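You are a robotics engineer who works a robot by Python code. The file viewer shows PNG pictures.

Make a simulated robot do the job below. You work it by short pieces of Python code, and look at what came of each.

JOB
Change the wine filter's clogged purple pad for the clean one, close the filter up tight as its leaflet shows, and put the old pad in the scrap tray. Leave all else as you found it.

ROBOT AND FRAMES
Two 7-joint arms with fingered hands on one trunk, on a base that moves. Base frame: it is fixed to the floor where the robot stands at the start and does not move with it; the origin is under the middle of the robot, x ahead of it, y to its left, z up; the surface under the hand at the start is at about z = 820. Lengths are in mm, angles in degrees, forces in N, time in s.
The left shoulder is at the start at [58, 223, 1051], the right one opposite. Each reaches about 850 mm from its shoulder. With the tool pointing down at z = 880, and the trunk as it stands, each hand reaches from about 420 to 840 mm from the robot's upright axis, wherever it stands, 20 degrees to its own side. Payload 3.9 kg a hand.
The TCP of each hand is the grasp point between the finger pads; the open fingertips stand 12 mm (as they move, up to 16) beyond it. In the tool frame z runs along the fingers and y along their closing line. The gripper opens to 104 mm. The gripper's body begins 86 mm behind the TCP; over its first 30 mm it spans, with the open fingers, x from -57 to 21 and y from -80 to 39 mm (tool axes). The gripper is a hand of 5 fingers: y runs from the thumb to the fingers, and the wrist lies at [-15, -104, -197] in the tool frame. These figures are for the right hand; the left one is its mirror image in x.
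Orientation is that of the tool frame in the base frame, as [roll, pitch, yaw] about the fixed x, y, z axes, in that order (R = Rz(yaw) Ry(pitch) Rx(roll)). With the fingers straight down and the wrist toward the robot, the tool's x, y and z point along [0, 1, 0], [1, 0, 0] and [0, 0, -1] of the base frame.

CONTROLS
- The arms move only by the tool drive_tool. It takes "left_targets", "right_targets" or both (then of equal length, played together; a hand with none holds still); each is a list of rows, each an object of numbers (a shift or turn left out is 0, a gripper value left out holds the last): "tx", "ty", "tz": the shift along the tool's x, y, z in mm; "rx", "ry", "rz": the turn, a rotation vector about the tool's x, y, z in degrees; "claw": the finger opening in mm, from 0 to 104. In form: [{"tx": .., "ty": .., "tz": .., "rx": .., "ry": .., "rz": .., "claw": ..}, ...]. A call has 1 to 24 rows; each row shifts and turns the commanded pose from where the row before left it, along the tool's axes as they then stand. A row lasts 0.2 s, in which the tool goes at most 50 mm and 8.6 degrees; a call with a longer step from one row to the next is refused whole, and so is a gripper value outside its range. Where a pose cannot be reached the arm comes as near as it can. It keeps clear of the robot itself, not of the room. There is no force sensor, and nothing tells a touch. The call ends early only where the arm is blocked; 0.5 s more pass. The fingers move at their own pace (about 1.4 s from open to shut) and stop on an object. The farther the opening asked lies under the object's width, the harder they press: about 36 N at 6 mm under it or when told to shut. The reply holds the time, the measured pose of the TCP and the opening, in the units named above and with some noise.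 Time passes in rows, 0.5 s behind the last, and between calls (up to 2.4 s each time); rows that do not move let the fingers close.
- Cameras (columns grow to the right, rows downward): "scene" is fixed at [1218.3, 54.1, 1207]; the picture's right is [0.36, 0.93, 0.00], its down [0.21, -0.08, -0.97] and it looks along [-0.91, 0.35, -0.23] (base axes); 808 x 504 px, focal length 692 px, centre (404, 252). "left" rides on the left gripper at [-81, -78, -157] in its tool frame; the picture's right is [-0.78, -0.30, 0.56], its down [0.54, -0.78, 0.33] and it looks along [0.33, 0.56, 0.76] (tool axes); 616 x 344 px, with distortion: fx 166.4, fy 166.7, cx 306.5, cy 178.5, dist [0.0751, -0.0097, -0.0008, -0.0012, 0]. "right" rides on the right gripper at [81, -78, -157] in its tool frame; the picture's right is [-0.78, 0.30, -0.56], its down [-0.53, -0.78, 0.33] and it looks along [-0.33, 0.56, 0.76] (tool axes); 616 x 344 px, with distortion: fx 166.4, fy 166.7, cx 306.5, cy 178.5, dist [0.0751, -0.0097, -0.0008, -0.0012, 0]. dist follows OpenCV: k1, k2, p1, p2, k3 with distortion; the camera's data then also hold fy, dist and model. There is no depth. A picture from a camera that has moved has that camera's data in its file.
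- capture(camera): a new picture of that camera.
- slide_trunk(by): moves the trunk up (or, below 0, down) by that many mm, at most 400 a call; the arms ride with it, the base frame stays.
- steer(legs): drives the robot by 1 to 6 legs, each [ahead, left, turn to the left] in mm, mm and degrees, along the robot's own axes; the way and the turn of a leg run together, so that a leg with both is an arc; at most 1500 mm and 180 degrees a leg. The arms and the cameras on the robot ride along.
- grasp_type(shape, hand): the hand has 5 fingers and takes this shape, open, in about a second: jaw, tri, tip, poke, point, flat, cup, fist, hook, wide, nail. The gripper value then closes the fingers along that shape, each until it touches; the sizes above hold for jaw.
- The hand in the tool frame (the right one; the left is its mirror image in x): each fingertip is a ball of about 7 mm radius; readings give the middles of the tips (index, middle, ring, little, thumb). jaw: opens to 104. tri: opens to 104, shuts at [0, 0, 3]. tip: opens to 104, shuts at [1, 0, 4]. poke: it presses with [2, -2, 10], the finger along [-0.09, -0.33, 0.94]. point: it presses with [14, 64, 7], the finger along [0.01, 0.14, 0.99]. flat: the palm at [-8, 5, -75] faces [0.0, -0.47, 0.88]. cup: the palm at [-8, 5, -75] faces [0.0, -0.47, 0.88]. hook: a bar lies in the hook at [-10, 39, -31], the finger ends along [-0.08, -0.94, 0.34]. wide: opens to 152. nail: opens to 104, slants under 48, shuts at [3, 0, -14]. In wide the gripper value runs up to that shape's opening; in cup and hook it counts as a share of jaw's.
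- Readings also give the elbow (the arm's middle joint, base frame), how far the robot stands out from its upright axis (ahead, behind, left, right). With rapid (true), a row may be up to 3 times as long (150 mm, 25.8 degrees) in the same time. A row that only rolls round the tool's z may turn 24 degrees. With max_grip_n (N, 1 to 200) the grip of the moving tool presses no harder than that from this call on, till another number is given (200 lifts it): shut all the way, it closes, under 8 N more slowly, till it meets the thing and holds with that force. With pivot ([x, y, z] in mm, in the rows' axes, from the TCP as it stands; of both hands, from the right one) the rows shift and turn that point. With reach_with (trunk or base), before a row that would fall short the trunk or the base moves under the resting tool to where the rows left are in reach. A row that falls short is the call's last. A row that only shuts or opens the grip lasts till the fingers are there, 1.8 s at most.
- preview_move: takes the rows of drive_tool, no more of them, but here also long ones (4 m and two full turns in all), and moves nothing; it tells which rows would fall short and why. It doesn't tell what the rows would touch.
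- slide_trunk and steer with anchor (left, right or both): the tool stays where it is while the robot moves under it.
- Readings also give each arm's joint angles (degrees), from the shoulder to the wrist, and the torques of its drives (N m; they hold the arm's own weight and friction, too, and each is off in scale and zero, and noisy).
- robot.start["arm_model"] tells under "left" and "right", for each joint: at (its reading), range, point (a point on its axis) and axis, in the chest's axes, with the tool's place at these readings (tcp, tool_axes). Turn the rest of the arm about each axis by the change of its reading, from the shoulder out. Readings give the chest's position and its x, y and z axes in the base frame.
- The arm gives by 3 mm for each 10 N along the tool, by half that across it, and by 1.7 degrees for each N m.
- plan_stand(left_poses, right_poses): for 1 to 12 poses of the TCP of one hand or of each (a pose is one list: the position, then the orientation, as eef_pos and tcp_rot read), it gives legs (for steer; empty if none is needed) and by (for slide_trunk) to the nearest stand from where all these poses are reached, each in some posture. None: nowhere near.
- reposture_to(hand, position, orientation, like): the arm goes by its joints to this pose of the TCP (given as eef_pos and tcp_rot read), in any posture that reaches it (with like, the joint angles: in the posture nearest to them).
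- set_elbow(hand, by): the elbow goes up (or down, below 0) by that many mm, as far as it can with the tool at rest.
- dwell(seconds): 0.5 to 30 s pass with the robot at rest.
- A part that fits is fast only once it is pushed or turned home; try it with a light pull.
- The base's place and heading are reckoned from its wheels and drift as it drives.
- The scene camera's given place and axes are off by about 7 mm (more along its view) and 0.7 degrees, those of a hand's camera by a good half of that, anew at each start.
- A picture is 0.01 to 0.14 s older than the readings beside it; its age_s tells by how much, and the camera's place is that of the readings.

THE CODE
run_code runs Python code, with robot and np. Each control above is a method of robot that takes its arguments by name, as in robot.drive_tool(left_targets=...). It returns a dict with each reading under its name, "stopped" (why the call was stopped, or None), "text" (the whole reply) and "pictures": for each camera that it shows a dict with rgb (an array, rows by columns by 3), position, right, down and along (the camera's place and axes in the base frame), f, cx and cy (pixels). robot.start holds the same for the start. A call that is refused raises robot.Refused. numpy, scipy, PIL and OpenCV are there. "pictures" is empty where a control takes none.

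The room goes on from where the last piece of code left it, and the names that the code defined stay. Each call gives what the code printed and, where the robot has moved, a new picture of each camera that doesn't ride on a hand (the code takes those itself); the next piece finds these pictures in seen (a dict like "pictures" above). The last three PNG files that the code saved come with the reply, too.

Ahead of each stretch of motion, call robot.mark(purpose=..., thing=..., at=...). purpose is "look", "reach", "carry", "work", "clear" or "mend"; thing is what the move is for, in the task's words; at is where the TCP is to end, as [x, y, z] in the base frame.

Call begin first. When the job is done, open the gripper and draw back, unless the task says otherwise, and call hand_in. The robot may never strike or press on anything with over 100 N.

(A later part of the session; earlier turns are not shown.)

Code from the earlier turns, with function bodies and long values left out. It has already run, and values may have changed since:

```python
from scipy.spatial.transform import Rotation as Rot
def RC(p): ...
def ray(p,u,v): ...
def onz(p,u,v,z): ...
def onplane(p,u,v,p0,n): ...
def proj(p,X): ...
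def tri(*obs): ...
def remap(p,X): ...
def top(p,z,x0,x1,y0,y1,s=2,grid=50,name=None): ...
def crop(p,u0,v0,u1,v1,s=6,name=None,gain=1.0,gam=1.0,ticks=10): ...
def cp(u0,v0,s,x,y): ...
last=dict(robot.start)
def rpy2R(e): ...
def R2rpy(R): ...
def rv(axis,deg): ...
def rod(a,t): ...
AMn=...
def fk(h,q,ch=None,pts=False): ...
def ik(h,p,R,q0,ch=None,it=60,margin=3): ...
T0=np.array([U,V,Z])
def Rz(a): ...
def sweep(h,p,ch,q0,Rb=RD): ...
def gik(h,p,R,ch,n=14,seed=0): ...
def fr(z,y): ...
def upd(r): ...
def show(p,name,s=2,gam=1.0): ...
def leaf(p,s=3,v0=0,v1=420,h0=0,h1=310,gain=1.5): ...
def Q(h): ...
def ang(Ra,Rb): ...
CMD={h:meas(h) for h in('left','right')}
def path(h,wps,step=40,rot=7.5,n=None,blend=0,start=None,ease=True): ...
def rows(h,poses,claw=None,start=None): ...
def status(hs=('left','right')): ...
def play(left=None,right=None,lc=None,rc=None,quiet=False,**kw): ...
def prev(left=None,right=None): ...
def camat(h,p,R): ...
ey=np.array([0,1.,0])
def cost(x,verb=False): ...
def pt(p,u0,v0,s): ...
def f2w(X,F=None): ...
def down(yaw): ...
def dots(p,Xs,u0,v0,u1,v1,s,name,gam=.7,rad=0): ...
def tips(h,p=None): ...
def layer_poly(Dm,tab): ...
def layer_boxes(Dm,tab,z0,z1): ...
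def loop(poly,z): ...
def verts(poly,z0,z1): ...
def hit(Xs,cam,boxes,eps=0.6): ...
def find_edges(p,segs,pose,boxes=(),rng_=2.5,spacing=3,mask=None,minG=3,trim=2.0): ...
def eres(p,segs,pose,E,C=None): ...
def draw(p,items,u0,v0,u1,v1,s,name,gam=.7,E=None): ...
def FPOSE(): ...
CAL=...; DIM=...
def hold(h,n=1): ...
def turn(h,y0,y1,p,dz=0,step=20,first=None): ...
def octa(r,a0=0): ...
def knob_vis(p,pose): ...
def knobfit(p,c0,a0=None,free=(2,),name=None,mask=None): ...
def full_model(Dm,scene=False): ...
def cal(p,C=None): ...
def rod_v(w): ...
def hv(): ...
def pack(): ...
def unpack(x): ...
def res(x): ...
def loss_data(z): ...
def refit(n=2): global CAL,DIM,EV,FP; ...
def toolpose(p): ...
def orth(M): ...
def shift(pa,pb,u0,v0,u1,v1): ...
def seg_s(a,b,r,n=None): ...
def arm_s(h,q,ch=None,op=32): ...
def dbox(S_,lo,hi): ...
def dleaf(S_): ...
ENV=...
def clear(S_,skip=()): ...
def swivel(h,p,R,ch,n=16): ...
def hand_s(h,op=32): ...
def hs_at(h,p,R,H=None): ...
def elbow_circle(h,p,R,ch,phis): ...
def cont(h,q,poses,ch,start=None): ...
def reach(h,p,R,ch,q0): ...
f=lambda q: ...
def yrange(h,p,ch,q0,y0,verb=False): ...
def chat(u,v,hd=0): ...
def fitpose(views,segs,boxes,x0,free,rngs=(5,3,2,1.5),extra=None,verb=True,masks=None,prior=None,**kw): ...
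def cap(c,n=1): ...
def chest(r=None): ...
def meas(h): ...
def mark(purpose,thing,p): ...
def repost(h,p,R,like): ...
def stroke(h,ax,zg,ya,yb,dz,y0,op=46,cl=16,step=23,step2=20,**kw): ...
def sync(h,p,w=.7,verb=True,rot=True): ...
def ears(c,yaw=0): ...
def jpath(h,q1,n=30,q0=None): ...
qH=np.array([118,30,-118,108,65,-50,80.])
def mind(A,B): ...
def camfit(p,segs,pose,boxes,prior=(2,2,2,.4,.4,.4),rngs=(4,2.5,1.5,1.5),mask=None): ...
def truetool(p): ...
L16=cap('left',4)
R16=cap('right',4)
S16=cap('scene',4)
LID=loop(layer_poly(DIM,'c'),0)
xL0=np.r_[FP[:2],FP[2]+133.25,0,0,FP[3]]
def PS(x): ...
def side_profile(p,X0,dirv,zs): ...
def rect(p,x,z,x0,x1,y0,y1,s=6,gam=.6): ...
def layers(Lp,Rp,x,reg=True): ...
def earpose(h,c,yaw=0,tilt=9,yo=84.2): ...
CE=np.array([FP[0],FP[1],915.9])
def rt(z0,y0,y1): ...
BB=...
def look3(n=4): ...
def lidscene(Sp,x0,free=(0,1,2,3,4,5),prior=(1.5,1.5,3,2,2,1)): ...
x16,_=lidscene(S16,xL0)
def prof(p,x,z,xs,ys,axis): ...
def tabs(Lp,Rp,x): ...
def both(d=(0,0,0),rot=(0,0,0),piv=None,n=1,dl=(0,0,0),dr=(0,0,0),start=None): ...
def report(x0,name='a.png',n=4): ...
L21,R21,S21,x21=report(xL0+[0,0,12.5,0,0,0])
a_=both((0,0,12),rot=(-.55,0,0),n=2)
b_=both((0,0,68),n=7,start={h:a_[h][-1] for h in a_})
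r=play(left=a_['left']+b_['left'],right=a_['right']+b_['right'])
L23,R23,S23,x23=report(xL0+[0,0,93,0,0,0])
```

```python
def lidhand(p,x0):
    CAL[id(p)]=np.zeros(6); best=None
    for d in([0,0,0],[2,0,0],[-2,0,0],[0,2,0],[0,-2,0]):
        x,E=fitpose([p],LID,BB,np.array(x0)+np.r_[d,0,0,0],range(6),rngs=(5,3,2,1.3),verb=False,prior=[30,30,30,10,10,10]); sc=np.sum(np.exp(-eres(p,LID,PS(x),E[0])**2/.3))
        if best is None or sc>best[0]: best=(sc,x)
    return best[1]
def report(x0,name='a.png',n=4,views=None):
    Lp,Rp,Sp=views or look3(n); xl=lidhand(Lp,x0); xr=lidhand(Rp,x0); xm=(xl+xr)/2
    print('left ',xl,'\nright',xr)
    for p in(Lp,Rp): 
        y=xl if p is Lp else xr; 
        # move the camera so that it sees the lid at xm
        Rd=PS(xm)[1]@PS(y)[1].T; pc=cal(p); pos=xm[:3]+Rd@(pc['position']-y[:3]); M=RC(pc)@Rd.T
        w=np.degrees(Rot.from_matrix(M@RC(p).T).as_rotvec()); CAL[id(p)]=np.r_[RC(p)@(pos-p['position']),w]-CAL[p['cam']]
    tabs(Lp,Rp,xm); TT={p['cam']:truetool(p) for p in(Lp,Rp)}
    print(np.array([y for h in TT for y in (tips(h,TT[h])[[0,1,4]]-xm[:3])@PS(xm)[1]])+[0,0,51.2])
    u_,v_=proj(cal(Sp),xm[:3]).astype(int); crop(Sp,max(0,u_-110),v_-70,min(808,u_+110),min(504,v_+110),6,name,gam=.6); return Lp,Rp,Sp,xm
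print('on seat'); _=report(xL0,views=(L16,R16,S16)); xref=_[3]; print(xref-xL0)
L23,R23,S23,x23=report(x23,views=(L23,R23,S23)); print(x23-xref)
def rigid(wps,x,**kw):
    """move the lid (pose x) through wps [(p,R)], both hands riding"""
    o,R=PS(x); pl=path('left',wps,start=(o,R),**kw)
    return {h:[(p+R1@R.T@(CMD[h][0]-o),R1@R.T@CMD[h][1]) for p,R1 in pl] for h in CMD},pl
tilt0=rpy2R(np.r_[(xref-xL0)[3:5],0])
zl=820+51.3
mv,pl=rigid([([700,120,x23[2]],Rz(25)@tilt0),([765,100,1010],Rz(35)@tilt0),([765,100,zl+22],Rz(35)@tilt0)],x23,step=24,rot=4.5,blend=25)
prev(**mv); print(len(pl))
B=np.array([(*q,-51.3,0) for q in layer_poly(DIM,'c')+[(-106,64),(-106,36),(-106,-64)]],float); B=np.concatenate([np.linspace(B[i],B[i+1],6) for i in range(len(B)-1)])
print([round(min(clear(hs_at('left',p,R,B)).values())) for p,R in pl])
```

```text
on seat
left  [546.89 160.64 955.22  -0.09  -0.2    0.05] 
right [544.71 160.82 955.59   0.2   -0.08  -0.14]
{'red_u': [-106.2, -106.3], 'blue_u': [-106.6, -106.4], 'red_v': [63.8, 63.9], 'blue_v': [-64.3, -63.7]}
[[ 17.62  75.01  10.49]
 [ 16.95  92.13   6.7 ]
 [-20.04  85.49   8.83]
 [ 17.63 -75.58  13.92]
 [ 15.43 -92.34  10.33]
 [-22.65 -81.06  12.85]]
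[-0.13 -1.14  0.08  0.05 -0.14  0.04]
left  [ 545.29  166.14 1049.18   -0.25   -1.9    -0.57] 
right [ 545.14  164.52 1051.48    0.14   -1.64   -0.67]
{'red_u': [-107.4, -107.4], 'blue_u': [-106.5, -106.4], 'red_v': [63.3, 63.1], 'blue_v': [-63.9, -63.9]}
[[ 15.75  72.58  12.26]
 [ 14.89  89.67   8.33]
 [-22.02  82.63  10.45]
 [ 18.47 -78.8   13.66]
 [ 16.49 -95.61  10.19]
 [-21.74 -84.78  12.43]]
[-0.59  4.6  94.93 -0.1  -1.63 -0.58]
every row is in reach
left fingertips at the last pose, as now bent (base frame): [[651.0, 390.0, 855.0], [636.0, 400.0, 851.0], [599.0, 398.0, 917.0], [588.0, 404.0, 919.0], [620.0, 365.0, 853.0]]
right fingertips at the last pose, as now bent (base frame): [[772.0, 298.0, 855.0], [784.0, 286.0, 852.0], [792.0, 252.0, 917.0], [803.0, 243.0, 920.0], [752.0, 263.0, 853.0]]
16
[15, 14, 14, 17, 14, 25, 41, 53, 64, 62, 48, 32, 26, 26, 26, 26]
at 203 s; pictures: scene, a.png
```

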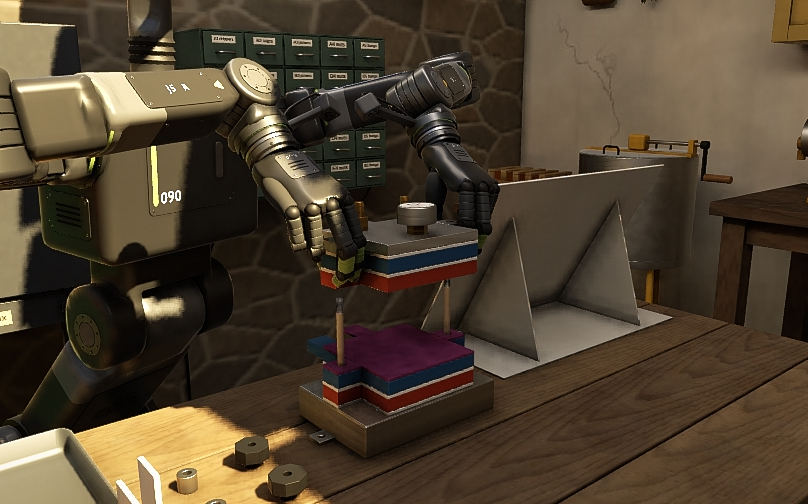

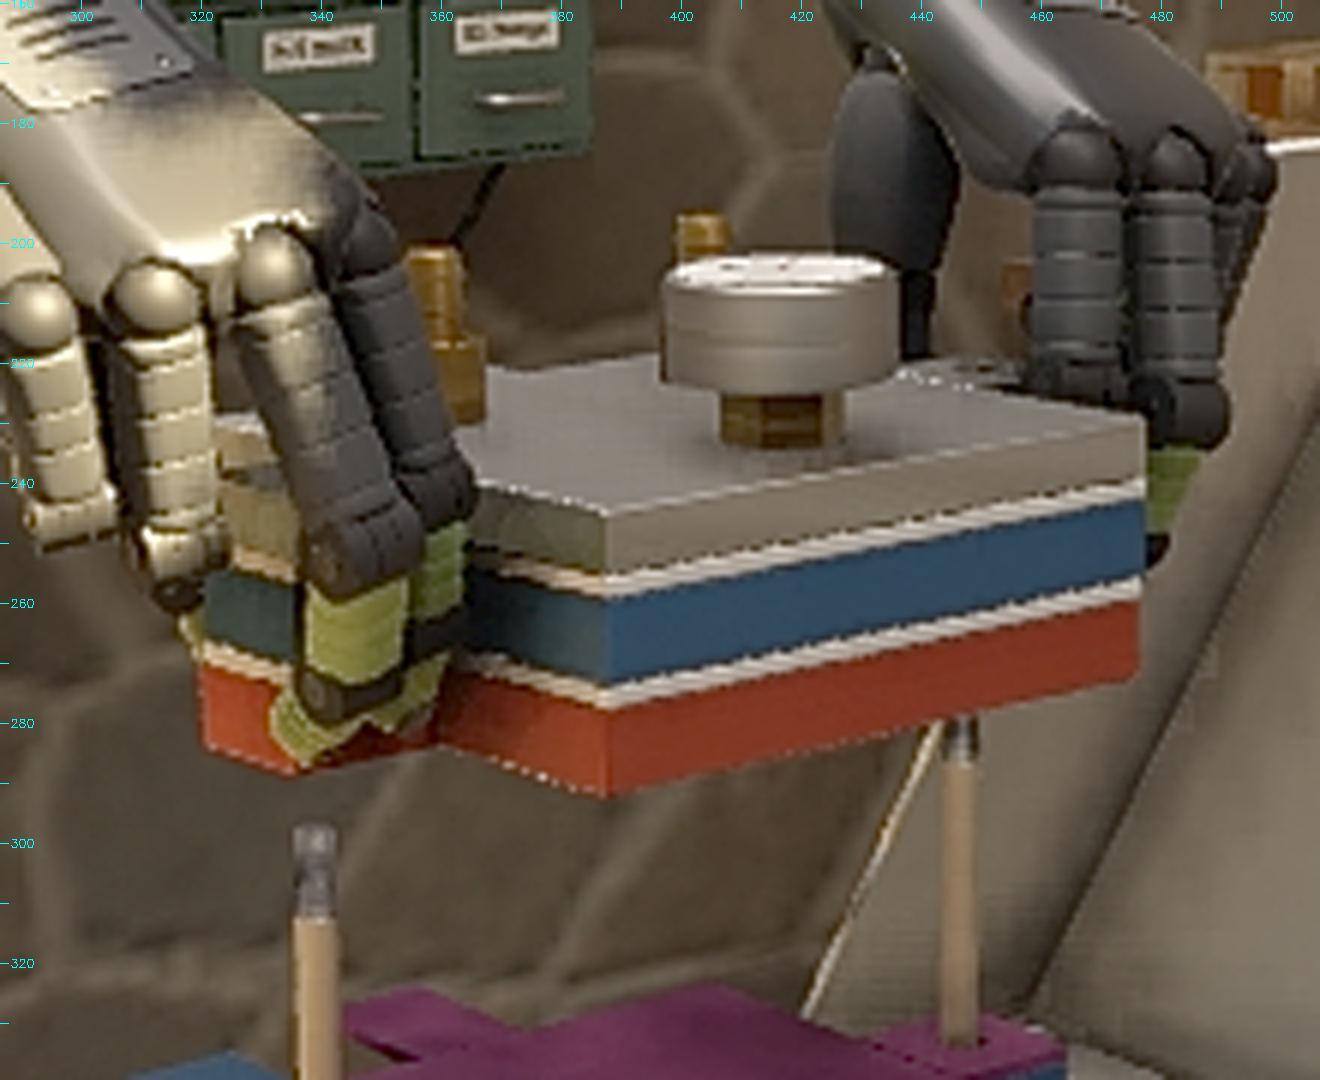

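```python
CMD_liftoff=dict(CMD)
for p in(L23,R23):
    h=p['cam']; CMD[h]=(truetool(p)[0],CMD[h][1])
mv,pl=rigid([([700,120,x23[2]+2],Rz(25)@tilt0),([765,100,1025],Rz(35)@tilt0),([765,100,960],Rz(35)@tilt0)],x23,step=22,rot=4,blend=25)
mark('carry','upper plates',[765,100,832])
r=play(**mv); print(r['left_fingertips'],r['right_fingertips'],T0@r['left_elbow'])
L24,R24,S24,x24=report(np.array([765,100,960,0,0,35.]))
print({h:{k:round(v) for k,v in clear(arm_s(h,Q(h))[0]).items()} for h in CMD})
```

```text
left at [717.94 164.38 921.7 ] err [ 1.3  -1.69 -1.33] rot err [ 0.16 -0.01  0.21] grip 19.9 q [ 100.   -0. -108.   67.   61.  -68.   99.] tq [23.09, 0.57, 9.6, -2.55, -1.18, 0.48, 0.15]
right at [816.46  23.1  923.2 ] err [ 0.41 -4.18 -0.9 ] rot err [-0.03  0.09  0.05] grip 19.6 q [ 85.  39. -80.  64.  86. -51.   8.] tq [17.32, -0.03, 11.93, 2.25, 0.65, 1.16, 0.09]
[[-9.4, 18.4, 3.9], [8.6, 16.6, 5.0], [24.6, -4.5, -65.8], [39.3, -5.3, -69.4], [0.9, -21.1, 3.0]] [[7.5, 19.7, 4.8], [-9.1, 17.1, 4.2], [-24.9, -4.7, -65.1], [-38.0, -5.1, -70.5], [2.2, -21.3, 3.8]] [ 382.    338.79 1179.2 ]
left  [763.03  98.99 958.36   0.2   -2.17  35.14] 
right [765.53  96.3  958.15   0.31  -2.42  35.21]
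{'red_u': [-107.9, -108.1], 'blue_u': [-105.7, -106.2], 'red_v': [61.6, 62.1], 'blue_v': [-63.2, -63.1]}
[[ 16.87  70.34  12.15]
 [ 14.83  87.89   8.1 ]
 [-22.77  80.11  11.33]
 [ 18.8  -81.6   12.28]
 [ 16.31 -98.13  10.48]
 [-22.16 -87.29  12.79]]
{'left': {'rodR': 99, 'rodL': 103, 'stack': 67, 'rack': 203, 'tray': 328, 'leaf': 75}, 'right': {'rodR': 181, 'rodL': 275, 'stack': 177, 'rack': 76, 'tray': 205, 'leaf': 346}}
at 206 s; pictures: scene, a.png
```

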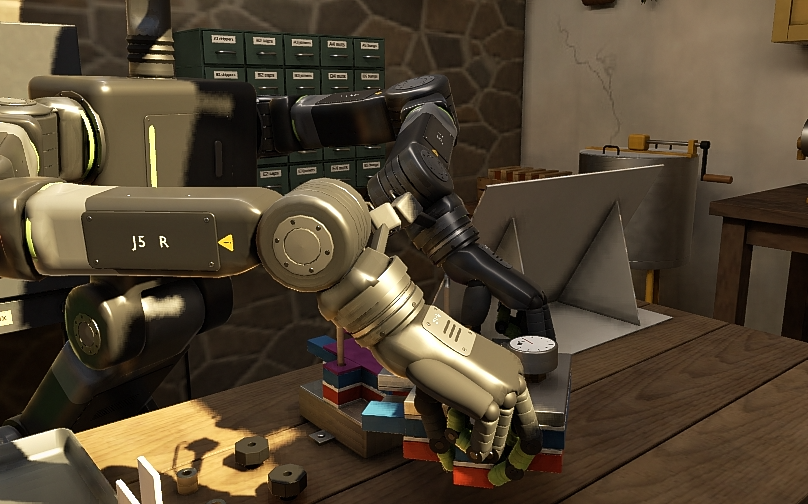

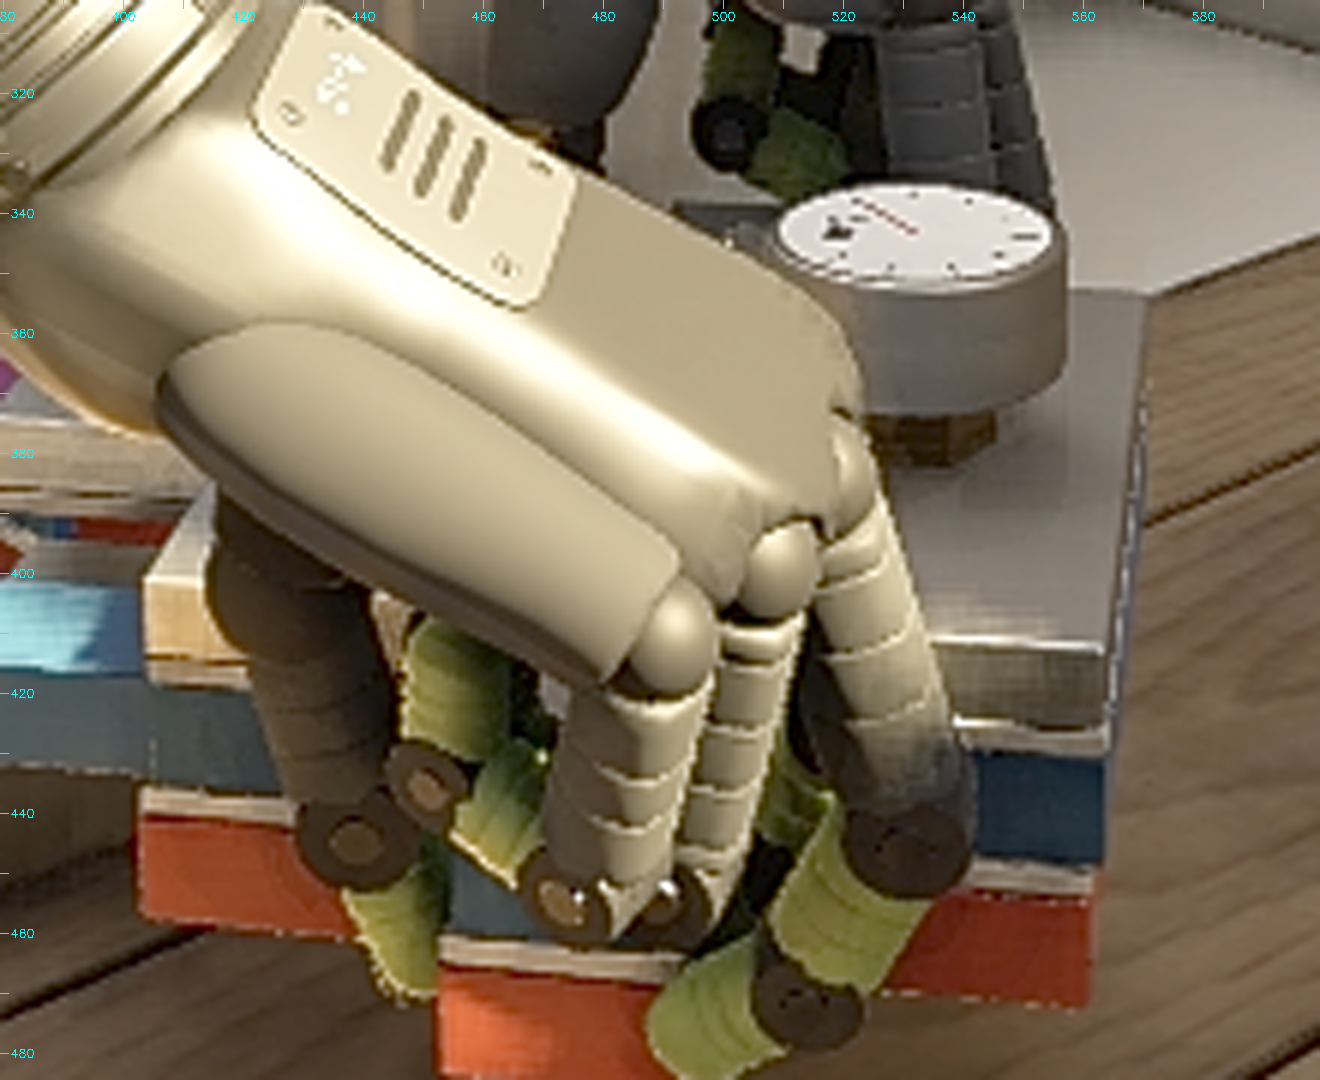

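```python
mv,pl=rigid([([765,99,925],Rz(35)@tilt0),([765,99,zl+6],Rz(35)@tilt0)],x24,step=16,rot=1.2)
r=play(**mv); print(r['left_fingertips'],r['right_fingertips'],T0@r['left_elbow'])
L25,R25,S25,x25=report(np.array([765,99,zl+6,0,0,35.]))
print({h:{k:round(v) for k,v in clear(arm_s(h,Q(h))[0]).items()} for h in CMD})
```

```text
left at [717.61 166.59 841.5 ] err [ 1.06 -0.11 -0.28] rot err [-0.02 -0.12  0.23] grip 18.8 q [  91.   -1. -108.   62.   56.  -63.  100.] tq [22.14, -2.2, 8.94, -1.98, -0.97, 0.42, 0.14]
right at [816.27  22.85 842.5 ] err [ 0.71 -4.79 -0.91] rot err [-0.31  0.28  0.1 ] grip 19.9 q [ 79.  36. -82.  59.  85. -46.   5.] tq [17.05, 0.22, 10.77, 2.23, 0.58, 1.04, 0.09]
[[-8.7, 18.9, 5.2], [8.6, 16.6, 5.0], [24.6, -4.5, -65.8], [38.1, -5.2, -69.9], [-0.1, -21.0, 2.7]] [[7.7, 19.1, 4.6], [-9.1, 17.1, 4.2], [-24.9, -4.7, -65.1], [-38.0, -5.1, -70.5], [1.9, -20.1, 2.7]] [ 383.02  334.24 1123.8 ]
left  [764.07 100.53 876.48  -0.32  -0.63  34.75] 
right [765.46 100.79 877.    -0.12  -0.59  34.8 ]
{'red_u': [-108.2, -108.0], 'blue_u': [-106.1, -106.2], 'red_v': [62.2, 61.9], 'blue_v': [-63.9, -63.9]}
[[ 17.2   71.39  12.13]
 [ 14.6   88.46   9.55]
 [-22.82  79.67  13.77]
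 [ 18.11 -81.65  13.17]
 [ 16.27 -98.36  11.17]
 [-20.99 -88.15  14.95]]
{'left': {'rodR': 50, 'rodL': 43, 'stack': 36, 'rack': 189, 'tray': 285, 'leaf': 47}, 'right': {'rodR': 153, 'rodL': 253, 'stack': 135, 'rack': 32, 'tray': 165, 'leaf': 348}}
at 209 s; pictures: scene, a.png
```

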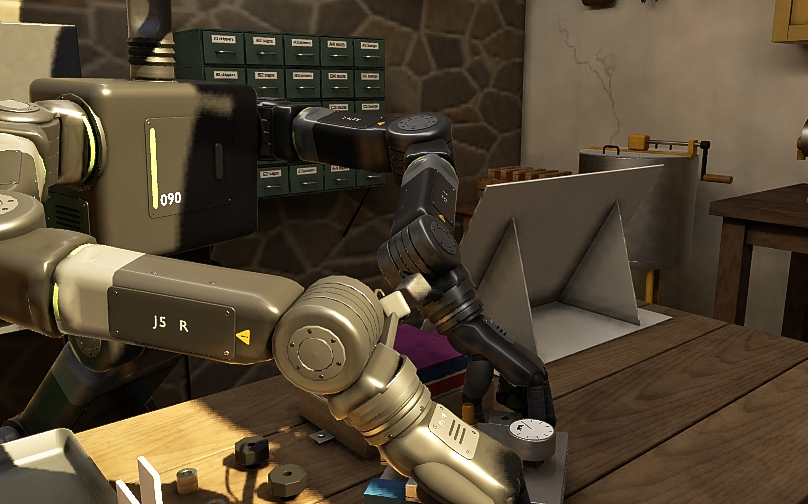

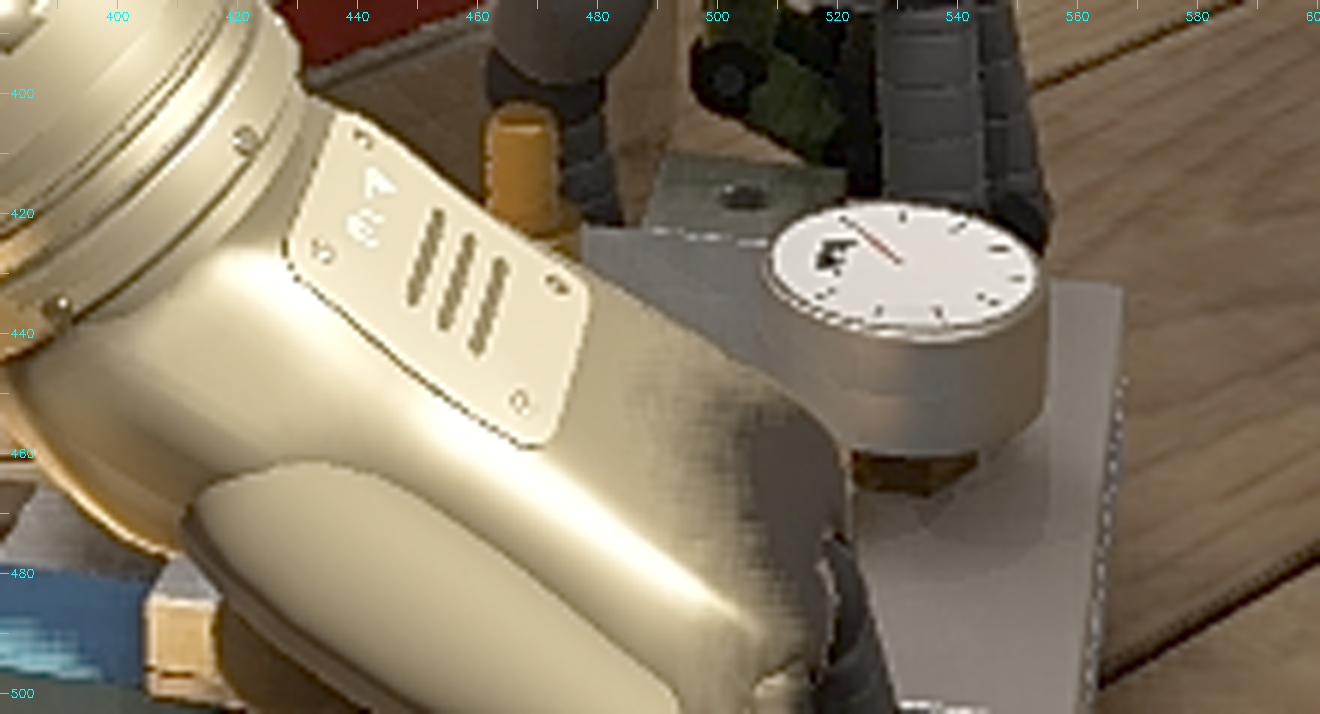

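```python
import inspect
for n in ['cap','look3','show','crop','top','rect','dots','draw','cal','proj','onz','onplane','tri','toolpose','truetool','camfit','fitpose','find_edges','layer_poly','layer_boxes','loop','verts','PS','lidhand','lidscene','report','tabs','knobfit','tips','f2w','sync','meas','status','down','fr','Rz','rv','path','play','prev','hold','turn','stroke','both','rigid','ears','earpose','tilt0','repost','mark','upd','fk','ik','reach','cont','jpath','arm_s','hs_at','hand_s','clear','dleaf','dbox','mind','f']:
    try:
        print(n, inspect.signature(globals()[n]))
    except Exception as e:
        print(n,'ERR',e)
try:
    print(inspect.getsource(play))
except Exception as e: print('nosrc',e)
import time
status()
print(CMD)
```

```text
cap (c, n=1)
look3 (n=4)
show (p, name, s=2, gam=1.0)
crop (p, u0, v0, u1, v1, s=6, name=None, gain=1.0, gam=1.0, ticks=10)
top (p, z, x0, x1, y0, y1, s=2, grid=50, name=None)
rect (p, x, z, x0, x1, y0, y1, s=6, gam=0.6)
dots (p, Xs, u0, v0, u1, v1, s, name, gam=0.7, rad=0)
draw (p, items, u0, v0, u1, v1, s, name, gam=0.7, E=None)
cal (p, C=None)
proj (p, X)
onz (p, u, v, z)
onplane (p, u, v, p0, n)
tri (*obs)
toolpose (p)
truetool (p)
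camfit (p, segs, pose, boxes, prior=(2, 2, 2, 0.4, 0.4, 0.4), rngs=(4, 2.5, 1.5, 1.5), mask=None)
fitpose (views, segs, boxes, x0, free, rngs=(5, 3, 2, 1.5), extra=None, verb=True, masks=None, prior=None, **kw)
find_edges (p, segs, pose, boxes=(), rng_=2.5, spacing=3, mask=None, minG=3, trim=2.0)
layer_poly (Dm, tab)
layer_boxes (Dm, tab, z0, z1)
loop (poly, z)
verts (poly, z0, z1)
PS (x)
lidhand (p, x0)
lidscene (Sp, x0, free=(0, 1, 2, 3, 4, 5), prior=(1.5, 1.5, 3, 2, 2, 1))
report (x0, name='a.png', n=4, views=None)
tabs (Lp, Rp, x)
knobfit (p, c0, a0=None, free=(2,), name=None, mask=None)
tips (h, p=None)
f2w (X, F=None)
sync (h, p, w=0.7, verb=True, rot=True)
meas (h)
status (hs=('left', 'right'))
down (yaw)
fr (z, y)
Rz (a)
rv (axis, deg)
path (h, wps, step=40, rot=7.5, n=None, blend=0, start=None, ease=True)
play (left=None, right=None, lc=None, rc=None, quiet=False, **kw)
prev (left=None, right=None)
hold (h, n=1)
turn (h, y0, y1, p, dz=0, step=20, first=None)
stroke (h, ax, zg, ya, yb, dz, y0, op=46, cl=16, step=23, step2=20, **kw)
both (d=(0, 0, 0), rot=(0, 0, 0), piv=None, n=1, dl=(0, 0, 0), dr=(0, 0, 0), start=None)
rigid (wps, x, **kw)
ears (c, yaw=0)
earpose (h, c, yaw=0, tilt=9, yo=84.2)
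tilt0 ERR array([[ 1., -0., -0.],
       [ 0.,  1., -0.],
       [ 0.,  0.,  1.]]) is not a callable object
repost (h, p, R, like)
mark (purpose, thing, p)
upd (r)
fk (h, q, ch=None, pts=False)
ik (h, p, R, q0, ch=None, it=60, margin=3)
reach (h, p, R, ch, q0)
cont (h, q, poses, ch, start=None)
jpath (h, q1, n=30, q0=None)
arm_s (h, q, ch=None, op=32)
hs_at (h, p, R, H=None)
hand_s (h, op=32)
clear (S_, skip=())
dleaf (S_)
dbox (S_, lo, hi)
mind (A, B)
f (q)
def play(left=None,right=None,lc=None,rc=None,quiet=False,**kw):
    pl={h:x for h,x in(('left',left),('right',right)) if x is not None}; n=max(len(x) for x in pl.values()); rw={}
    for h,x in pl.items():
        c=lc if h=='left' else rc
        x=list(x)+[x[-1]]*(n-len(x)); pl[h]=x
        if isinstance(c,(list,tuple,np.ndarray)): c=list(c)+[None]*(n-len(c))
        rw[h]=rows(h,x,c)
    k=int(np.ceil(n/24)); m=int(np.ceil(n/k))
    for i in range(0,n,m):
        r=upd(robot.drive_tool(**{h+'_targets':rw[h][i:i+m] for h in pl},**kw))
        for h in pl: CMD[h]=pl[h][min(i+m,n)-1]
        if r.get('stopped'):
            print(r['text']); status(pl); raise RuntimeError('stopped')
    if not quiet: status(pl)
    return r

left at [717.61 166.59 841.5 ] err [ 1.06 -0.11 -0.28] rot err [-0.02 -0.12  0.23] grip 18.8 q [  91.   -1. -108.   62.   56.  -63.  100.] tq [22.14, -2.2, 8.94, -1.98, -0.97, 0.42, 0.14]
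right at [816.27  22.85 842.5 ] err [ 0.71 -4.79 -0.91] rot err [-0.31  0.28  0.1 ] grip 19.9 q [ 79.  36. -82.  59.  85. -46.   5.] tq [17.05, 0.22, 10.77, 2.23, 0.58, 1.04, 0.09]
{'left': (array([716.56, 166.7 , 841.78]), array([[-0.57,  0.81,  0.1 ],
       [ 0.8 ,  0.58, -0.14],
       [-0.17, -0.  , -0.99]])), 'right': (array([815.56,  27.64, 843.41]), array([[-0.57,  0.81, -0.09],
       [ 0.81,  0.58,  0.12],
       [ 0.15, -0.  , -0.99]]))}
at 209 s; pictures: none, as the robot has not moved
```

```python
L26,R26,S26,x26=report(x25,'a.png')
print(x26)
show(L26,'b.png',2,.7); show(R26,'c.png',2,.7)
```

```text
left  [763.88 100.64 876.81  -0.25  -0.45  34.73] 
right [765.47 100.79 877.    -0.11  -0.58  34.8 ]
{'red_u': [-107.9, -108.0], 'blue_u': [-105.8, -106.2], 'red_v': [61.8, 61.9], 'blue_v': [-63.8, -63.9]}
[[ 17.39  71.15  11.76]
 [ 14.79  88.21   9.15]
 [-22.63  79.42  13.26]
 [ 18.11 -81.65  13.19]
 [ 16.28 -98.35  11.2 ]
 [-20.98 -88.14  14.97]]
[764.68 100.71 876.91  -0.18  -0.51  34.76]
at 209 s; pictures: a.png, b.png, c.png
```

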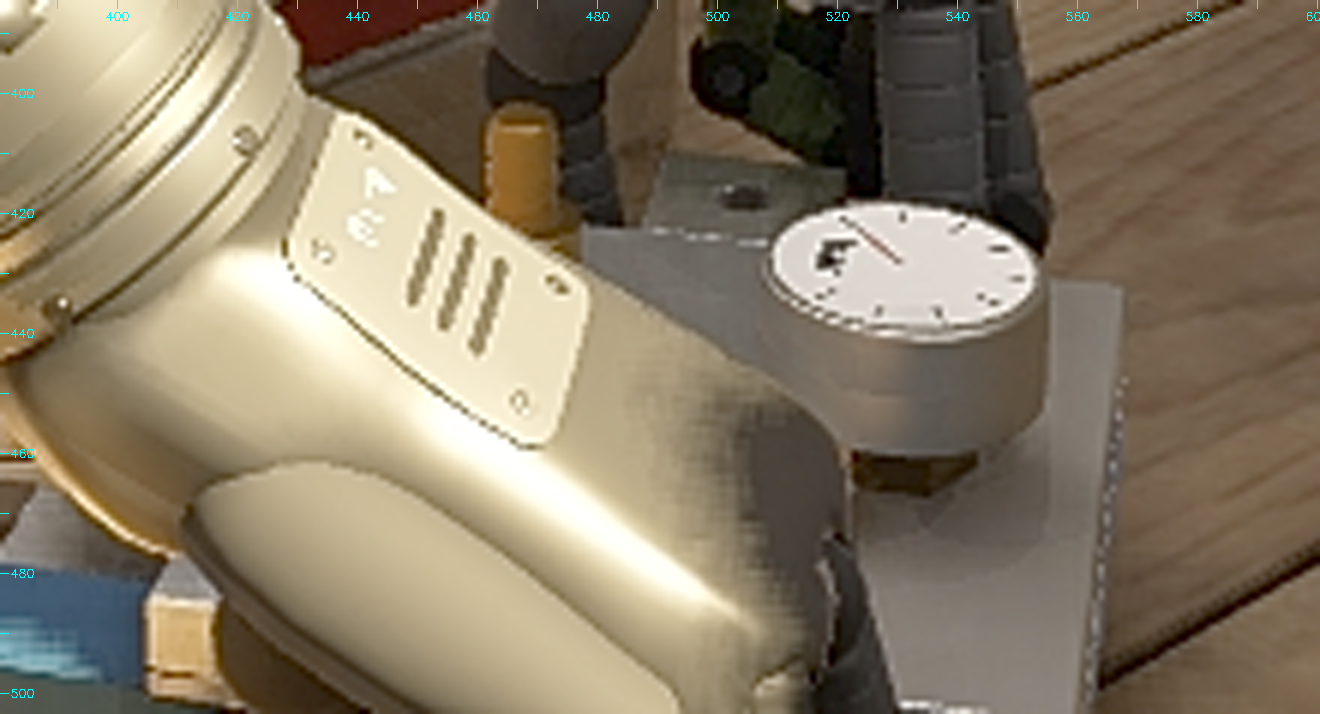

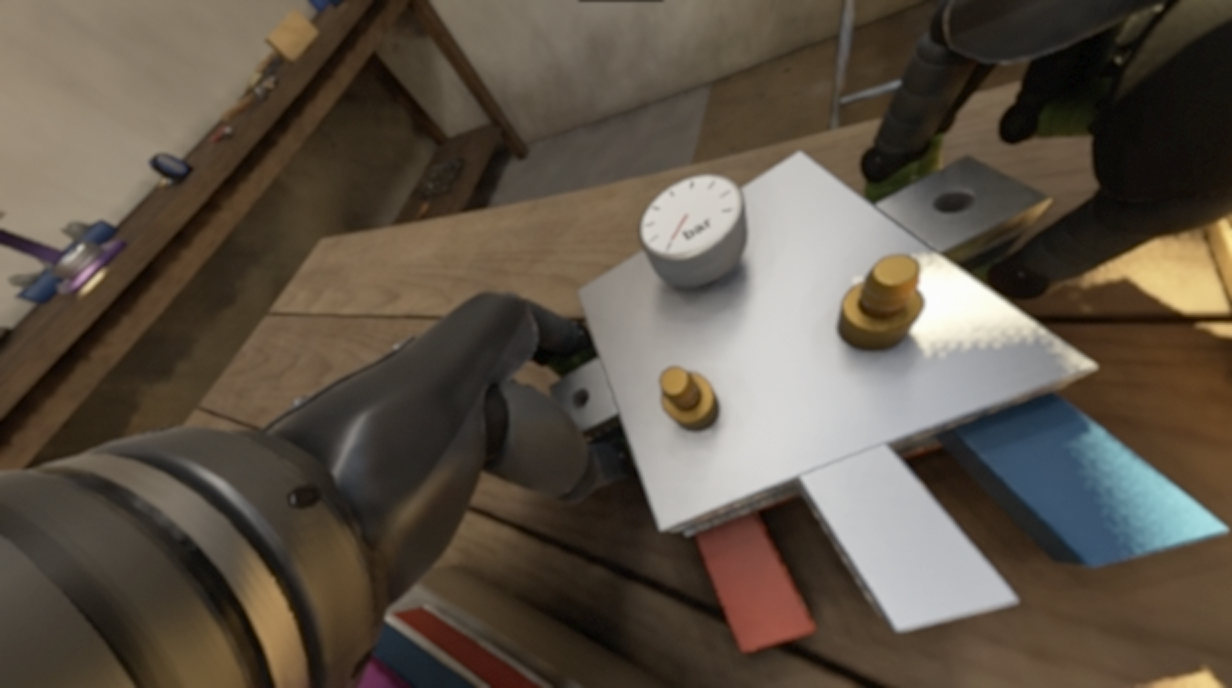

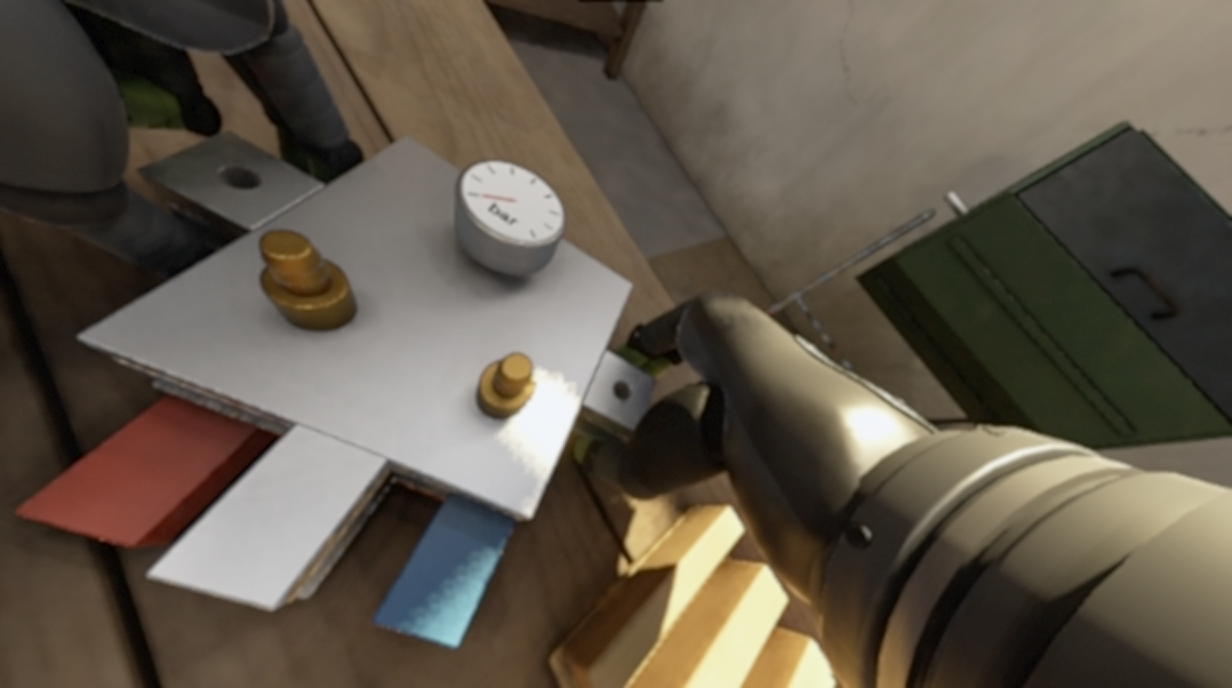

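```python
mark('carry','upper plates, pads and lid',CMD['right'][0]-[0,0,7])
play(**both((0,0,-7),n=3))
L27,R27,S27,x27=report(x26-[0,0,5.6,0,0,0],'a.png'); print(x27)
```

```text
left at [719.01 166.34 837.6 ] err [ 2.45 -0.36  2.82] rot err [-0.02 -0.12  0.23] grip 18.9 q [  87.   -1. -104.   61.   52.  -65.   98.] tq [19.27, -3.49, 7.47, -0.93, -0.6, 0.69, 0.12]
right at [815.69  24.62 838.2 ] err [ 0.13 -3.02  1.79] rot err [-0.27  0.06  0.07] grip 18.7 q [ 78.  36. -82.  58.  85. -45.   5.] tq [15.24, -0.9, 10.1, 2.82, 0.74, 0.92, 0.08]
left  [764.62 102.22 872.18  -0.     0.31  34.83] 
right [765.55 101.26 872.01   0.31   0.22  34.8 ]
{'red_u': [-108.1, -108.3], 'blue_u': [-105.8, -106.2], 'red_v': [61.9, 62.1], 'blue_v': [-63.8, -63.7]}
[[ 17.25  70.59  12.05]
 [ 14.71  87.64   9.32]
 [-21.98  78.7   12.86]
 [ 15.05 -80.47  14.54]
 [ 15.11 -96.06  11.94]
 [-20.18 -87.51  13.91]]
[765.09 101.74 872.09   0.15   0.26  34.81]
at 210 s; pictures: scene, a.png
```

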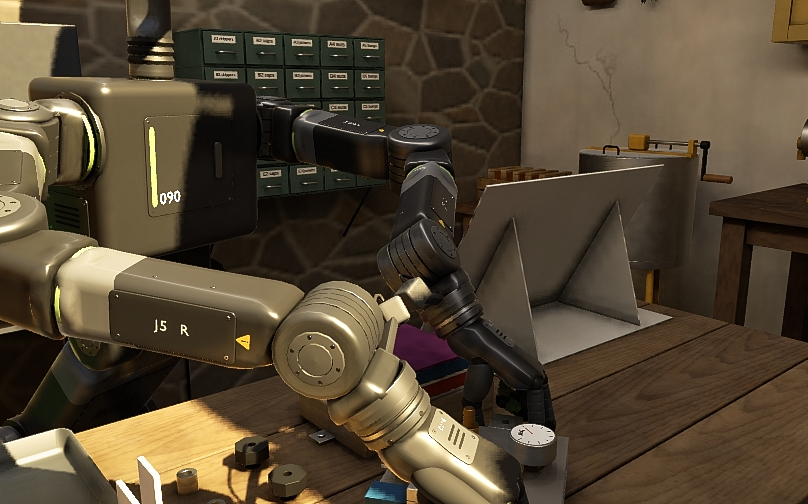

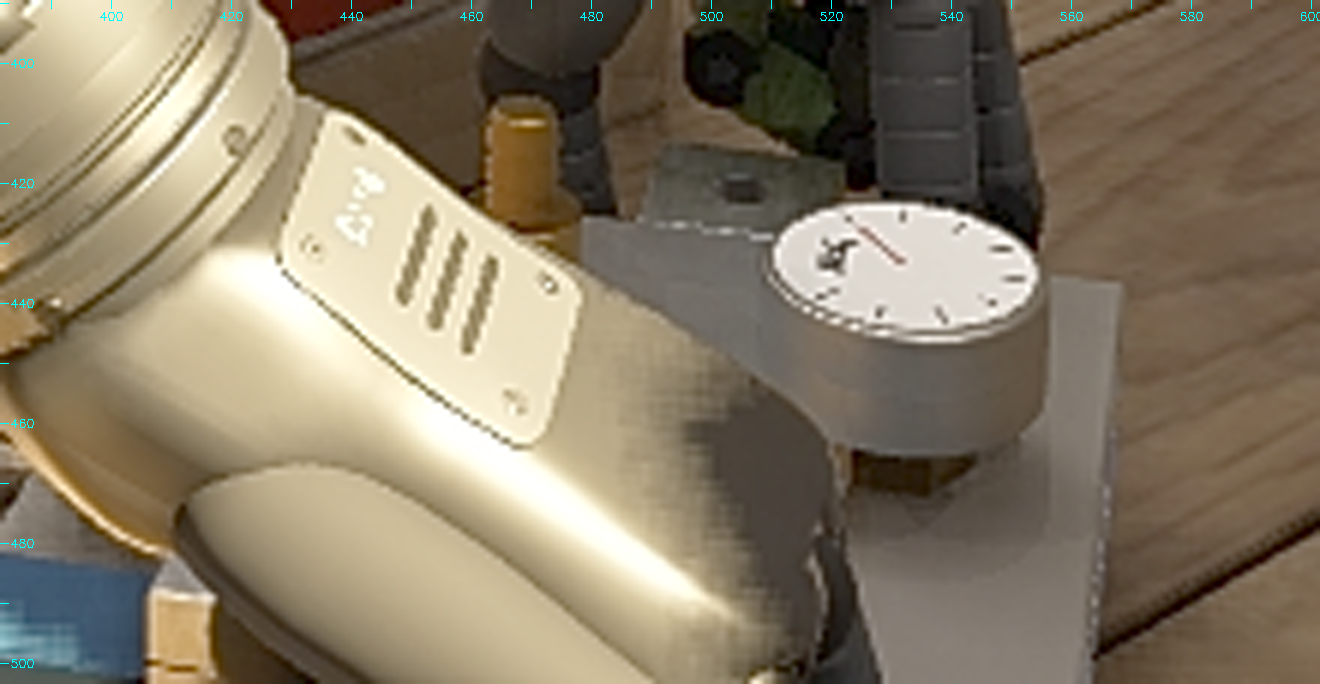

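```python
print(qH, fk('left',qH)[0] if np.ndim(qH)==1 else '')
ch=chest(); print(ch[0])
ENV['pack']=([650,-10,820],[870,215,872]); 
def trace(h,pl,q=None,op=40,skip=(),other=None,ch=None):
    q=Q(h) if q is None else q; o=[];qs=[]
    for p,R in pl:
        q,e=ik(h,p,R,q,ch,40,margin=1); S_,k=arm_s(h,q,ch,op); d=clear(S_,skip); d['ikerr']=-e
        if other is not None: d['other']=mind(S_,other)
        o.append(d); qs.append(q)
    return {k:round(min(d[k] for d in o)) for k in o[0]},np.array(qs)
pL,RL=CMD['left']; pR,RR=CMD['right']
for tg,yw in[((600,320,1070),0),((620,300,1050),0),((620,310,1060),10),((640,310,1040),10),((600,290,1080),0),((660,300,1030),15)]:
    pl=path('left',[(pL+[0,0,70],RL),(pL+[-10,10,170],RL),(tg,down(yw))],blend=30)
    d,qs=trace('left',pl,skip=('pack',)); S_,k=arm_s('left',qs[-1])
    print(tg,yw,d,f(qs[-1]),'end',{k:round(v) for k,v in clear(S_).items()},'padzone',round(dbox(S_,[430,55,900],[620,270,1010])), 'rhand',round(mind(S_,hs_at('right',np.array([460,162,1010]),down(90)))))
pr=path('right',[(pR+[0,0,70],RR),(pR+[-30,-10,170],RR),((560,90,1035),down(70)),((460,162,990),down(90)),((460,162,905),down(90))],blend=30)
d,qs=trace('right',pr,skip=('pack','stack')); print(d); print(qs.round()); print(AMn['right']['rng'])
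```

```text
[ 118.   30. -118.  108.   65.  -50.   80.] [588.08 247.76 971.61]
[  98.88   34.28 1148.5 ]
(600, 320, 1070) 0 {'rodR': 58, 'rodL': 47, 'stack': 45, 'rack': 193, 'tray': 294, 'leaf': 23, 'ikerr': 0} [109, 38, -90, 96, 79, -70, 43] end {'rodR': 243, 'rodL': 104, 'stack': 163, 'rack': 426, 'tray': 530, 'pack': 212, 'leaf': 26} padzone 63 rhand 109
(620, 300, 1050) 0 {'rodR': 59, 'rodL': 48, 'stack': 46, 'rack': 193, 'tray': 295, 'leaf': 44, 'ikerr': 0} [108, 34, -92, 93, 77, -68, 45] end {'rodR': 221, 'rodL': 85, 'stack': 139, 'rack': 395, 'tray': 504, 'pack': 184, 'leaf': 49} padzone 40 rhand 88
(620, 310, 1060) 10 {'rodR': 58, 'rodL': 47, 'stack': 45, 'rack': 193, 'tray': 294, 'leaf': 44, 'ikerr': 0} [109, 33, -93, 93, 74, -73, 56] end {'rodR': 229, 'rodL': 96, 'stack': 151, 'rack': 411, 'tray': 520, 'pack': 199, 'leaf': 48} padzone 51 rhand 98
(640, 310, 1040) 10 {'rodR': 59, 'rodL': 48, 'stack': 46, 'rack': 193, 'tray': 295, 'leaf': 44, 'ikerr': 0} [107, 31, -94, 89, 72, -70, 55] end {'rodR': 227, 'rodL': 94, 'stack': 131, 'rack': 398, 'tray': 508, 'pack': 181, 'leaf': 65} padzone 37 rhand 99
(600, 290, 1080) 0 {'rodR': 59, 'rodL': 48, 'stack': 46, 'rack': 193, 'tray': 295, 'leaf': 44, 'ikerr': 0} [110, 35, -90, 97, 79, -72, 47] end {'rodR': 219, 'rodL': 97, 'stack': 166, 'rack': 407, 'tray': 507, 'pack': 210, 'leaf': 49} padzone 61 rhand 91
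(660, 300, 1030) 15 {'rodR': 58, 'rodL': 47, 'stack': 45, 'rack': 193, 'tray': 294, 'leaf': 44, 'ikerr': 0} [106, 26, -95, 84, 70, -71, 60] end {'rodR': 216, 'rodL': 98, 'stack': 120, 'rack': 383, 'tray': 490, 'pack': 166, 'leaf': 78} padzone 26 rhand 102
{'rodR': 31, 'rodL': 53, 'rack': 42, 'tray': 174, 'leaf': 112, 'ikerr': 0}
[[ 80.  36. -82.  59.  85. -47.   6.]
 [ 84.  37. -82.  62.  85. -50.   8.]
 [ 87.  39. -82.  65.  85. -54.  11.]
 [ 90.  41. -81.  70.  85. -58.  13.]
 [ 93.  43. -81.  74.  86. -61.  15.]
 [ 94.  45. -80.  83.  86. -63.  16.]
 [ 95.  47. -80.  90.  86. -63.  17.]
 [ 95.  48. -80.  97.  86. -64.  17.]
 [ 96.  48. -80. 103.  87. -65.  17.]
 [ 97.  48. -79. 109.  87. -66.  17.]
 [ 97.  46. -79. 113.  87. -66.  18.]
 [ 97.  44. -80. 116.  87. -65.  17.]
 [ 95.  40. -80. 118.  86. -63.  17.]
 [ 94.  36. -81. 119.  85. -62.  16.]
 [ 91.  34. -84. 120.  81. -59.  16.]
 [ 87.  34. -87. 120.  75. -56.  16.]
 [ 85.  34. -89. 119.  72. -55.  16.]]
[[ -66.  170.]
 [ -23.  147.]
 [-147.  147.]
 [   2.  144.]
 [-164.  164.]
 [-115.  115.]
 [-172.  172.]]
at 210 s; pictures: none, as the robot has not moved
```

```python
mark('clear','upper plates, pads and lid',pR+[0,0,70])
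play(left=hold('left',1),right=hold('right',1),lc=43,rc=43)
eo=Rz(34.8)@ey
aL=[(pL+eo*5+[0,0,3],RL),(pL+eo*8+[0,0,12],RL)]; aR=[(pR-eo*3+[0,0,3],RR),(pR-eo*5+[0,0,12],RR)]
bL=path('left',[(pL+eo*18+[0,0,75],RL)],start=aL[-1],step=32,ease=False); bR=path('right',[(pR-eo*15+[0,0,75],RR)],start=aR[-1],step=32,ease=False)
cL=path('left',[(pL+[-15,25,170],RL),((610,300,1075),down(5))],start=bL[-1],blend=30,ease=False)
cL=cL[:-1]+[((cL[-2][0]+cL[-1][0])/2,cL[-1][1]),cL[-1]]
cR=path('right',[(pR+[-25,-15,165],RR),((560,80,1040),down(68)),((462,160,1000),down(90)),((460,161.9,945),down(90))],start=bR[-1],blend=30,ease=False,step=38)
cR=cR[:-1]+[((cR[-2][0]+cR[-1][0])/2,cR[-1][1]),cR[-1]]
PL=aL+bL+cL; PR=aR+bR+cR
dl,ql=trace('left',PL,skip=('pack',)); dr,qr_=trace('right',PR,skip=('pack',)); print(dl,dr,len(PL),len(PR))
print([round(mind(arm_s('left',ql[min(i,len(ql)-1)])[0],arm_s('right',qr_[i])[0])) for i in range(len(PR))])
print([ (round(np.linalg.norm(a[0]-b[0])),round(np.linalg.norm(ang(a[1],b[1])),1)) for a,b in zip(PL[:-1],PL[1:])])
print([ (round(np.linalg.norm(a[0]-b[0])),round(np.linalg.norm(ang(a[1],b[1])),1)) for a,b in zip(PR[:-1],PR[1:])])
L28,R28,S28,x28=report(x27,'a.png'); print(x28)
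```

```text
left at [717.33 166.37 835.5 ] err [ 0.77 -0.33  0.72] rot err [-0.19  0.12 -0.02] grip 43.1 q [  87.   -1. -104.   61.   52.  -64.   98.] tq [19.03, -0.51, 6.75, -0.92, -0.58, -0.01, 0.08]
right at [814.84  25.53 835.8 ] err [-0.72 -2.11 -0.61] rot err [-0.27  0.06  0.17] grip 42.7 q [ 78.  35. -82.  58.  86. -45.   5.] tq [14.28, 1.7, 8.28, 1.01, 0.05, 0.53, 0.03]
{'rodR': 51, 'rodL': 34, 'stack': 30, 'rack': 191, 'tray': 288, 'leaf': 39, 'ikerr': 0} {'rodR': 37, 'rodL': 59, 'stack': 29, 'rack': 32, 'tray': 162, 'leaf': 112, 'ikerr': 0} 12 19
[21, 26, 36, 46, 45, 45, 56, 74, 95, 118, 130, 143, 135, 126, 114, 106, 110, 117, 125]
[(9, np.float64(0.0)), (32, np.float64(0.0)), (32, np.float64(0.0)), (37, np.float64(0.0)), (37, np.float64(0.2)), (36, np.float64(4.0)), (35, np.float64(6.9)), (34, np.float64(6.9)), (34, np.float64(6.9)), (17, np.float64(6.9)), (17, np.float64(0.0))]
[(9, np.float64(0.0)), (32, np.float64(0.0)), (32, np.float64(0.0)), (37, np.float64(0.0)), (37, np.float64(0.1)), (36, np.float64(2.7)), (37, np.float64(5.0)), (37, np.float64(5.1)), (37, np.float64(5.1)), (37, np.float64(5.1)), (37, np.float64(5.1)), (36, np.float64(5.3)), (36, np.float64(6.0)), (37, np.float64(6.1)), (37, np.float64(6.1)), (35, np.float64(4.0)), (18, np.float64(0.2)), (18, np.float64(0.0))]
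left  [765.52 100.77 873.69   0.08   0.4   34.85] 
right [765.44 100.48 871.37   0.2    0.04  34.92]
{'red_u': [-108.1, -108.3], 'blue_u': [-105.7, -106.3], 'red_v': [61.8, 62.2], 'blue_v': [-63.8, -63.6]}
[[ 25.79  71.43  10.49]
 [ 26.3   88.05   7.95]
 [-33.2   79.44   9.09]
 [ 25.77 -78.64  13.59]
 [ 27.15 -95.67  10.55]
 [-32.12 -88.81  12.57]]
[765.48 100.62 872.53   0.14   0.22  34.88]
at 213 s; pictures: scene, a.png
```

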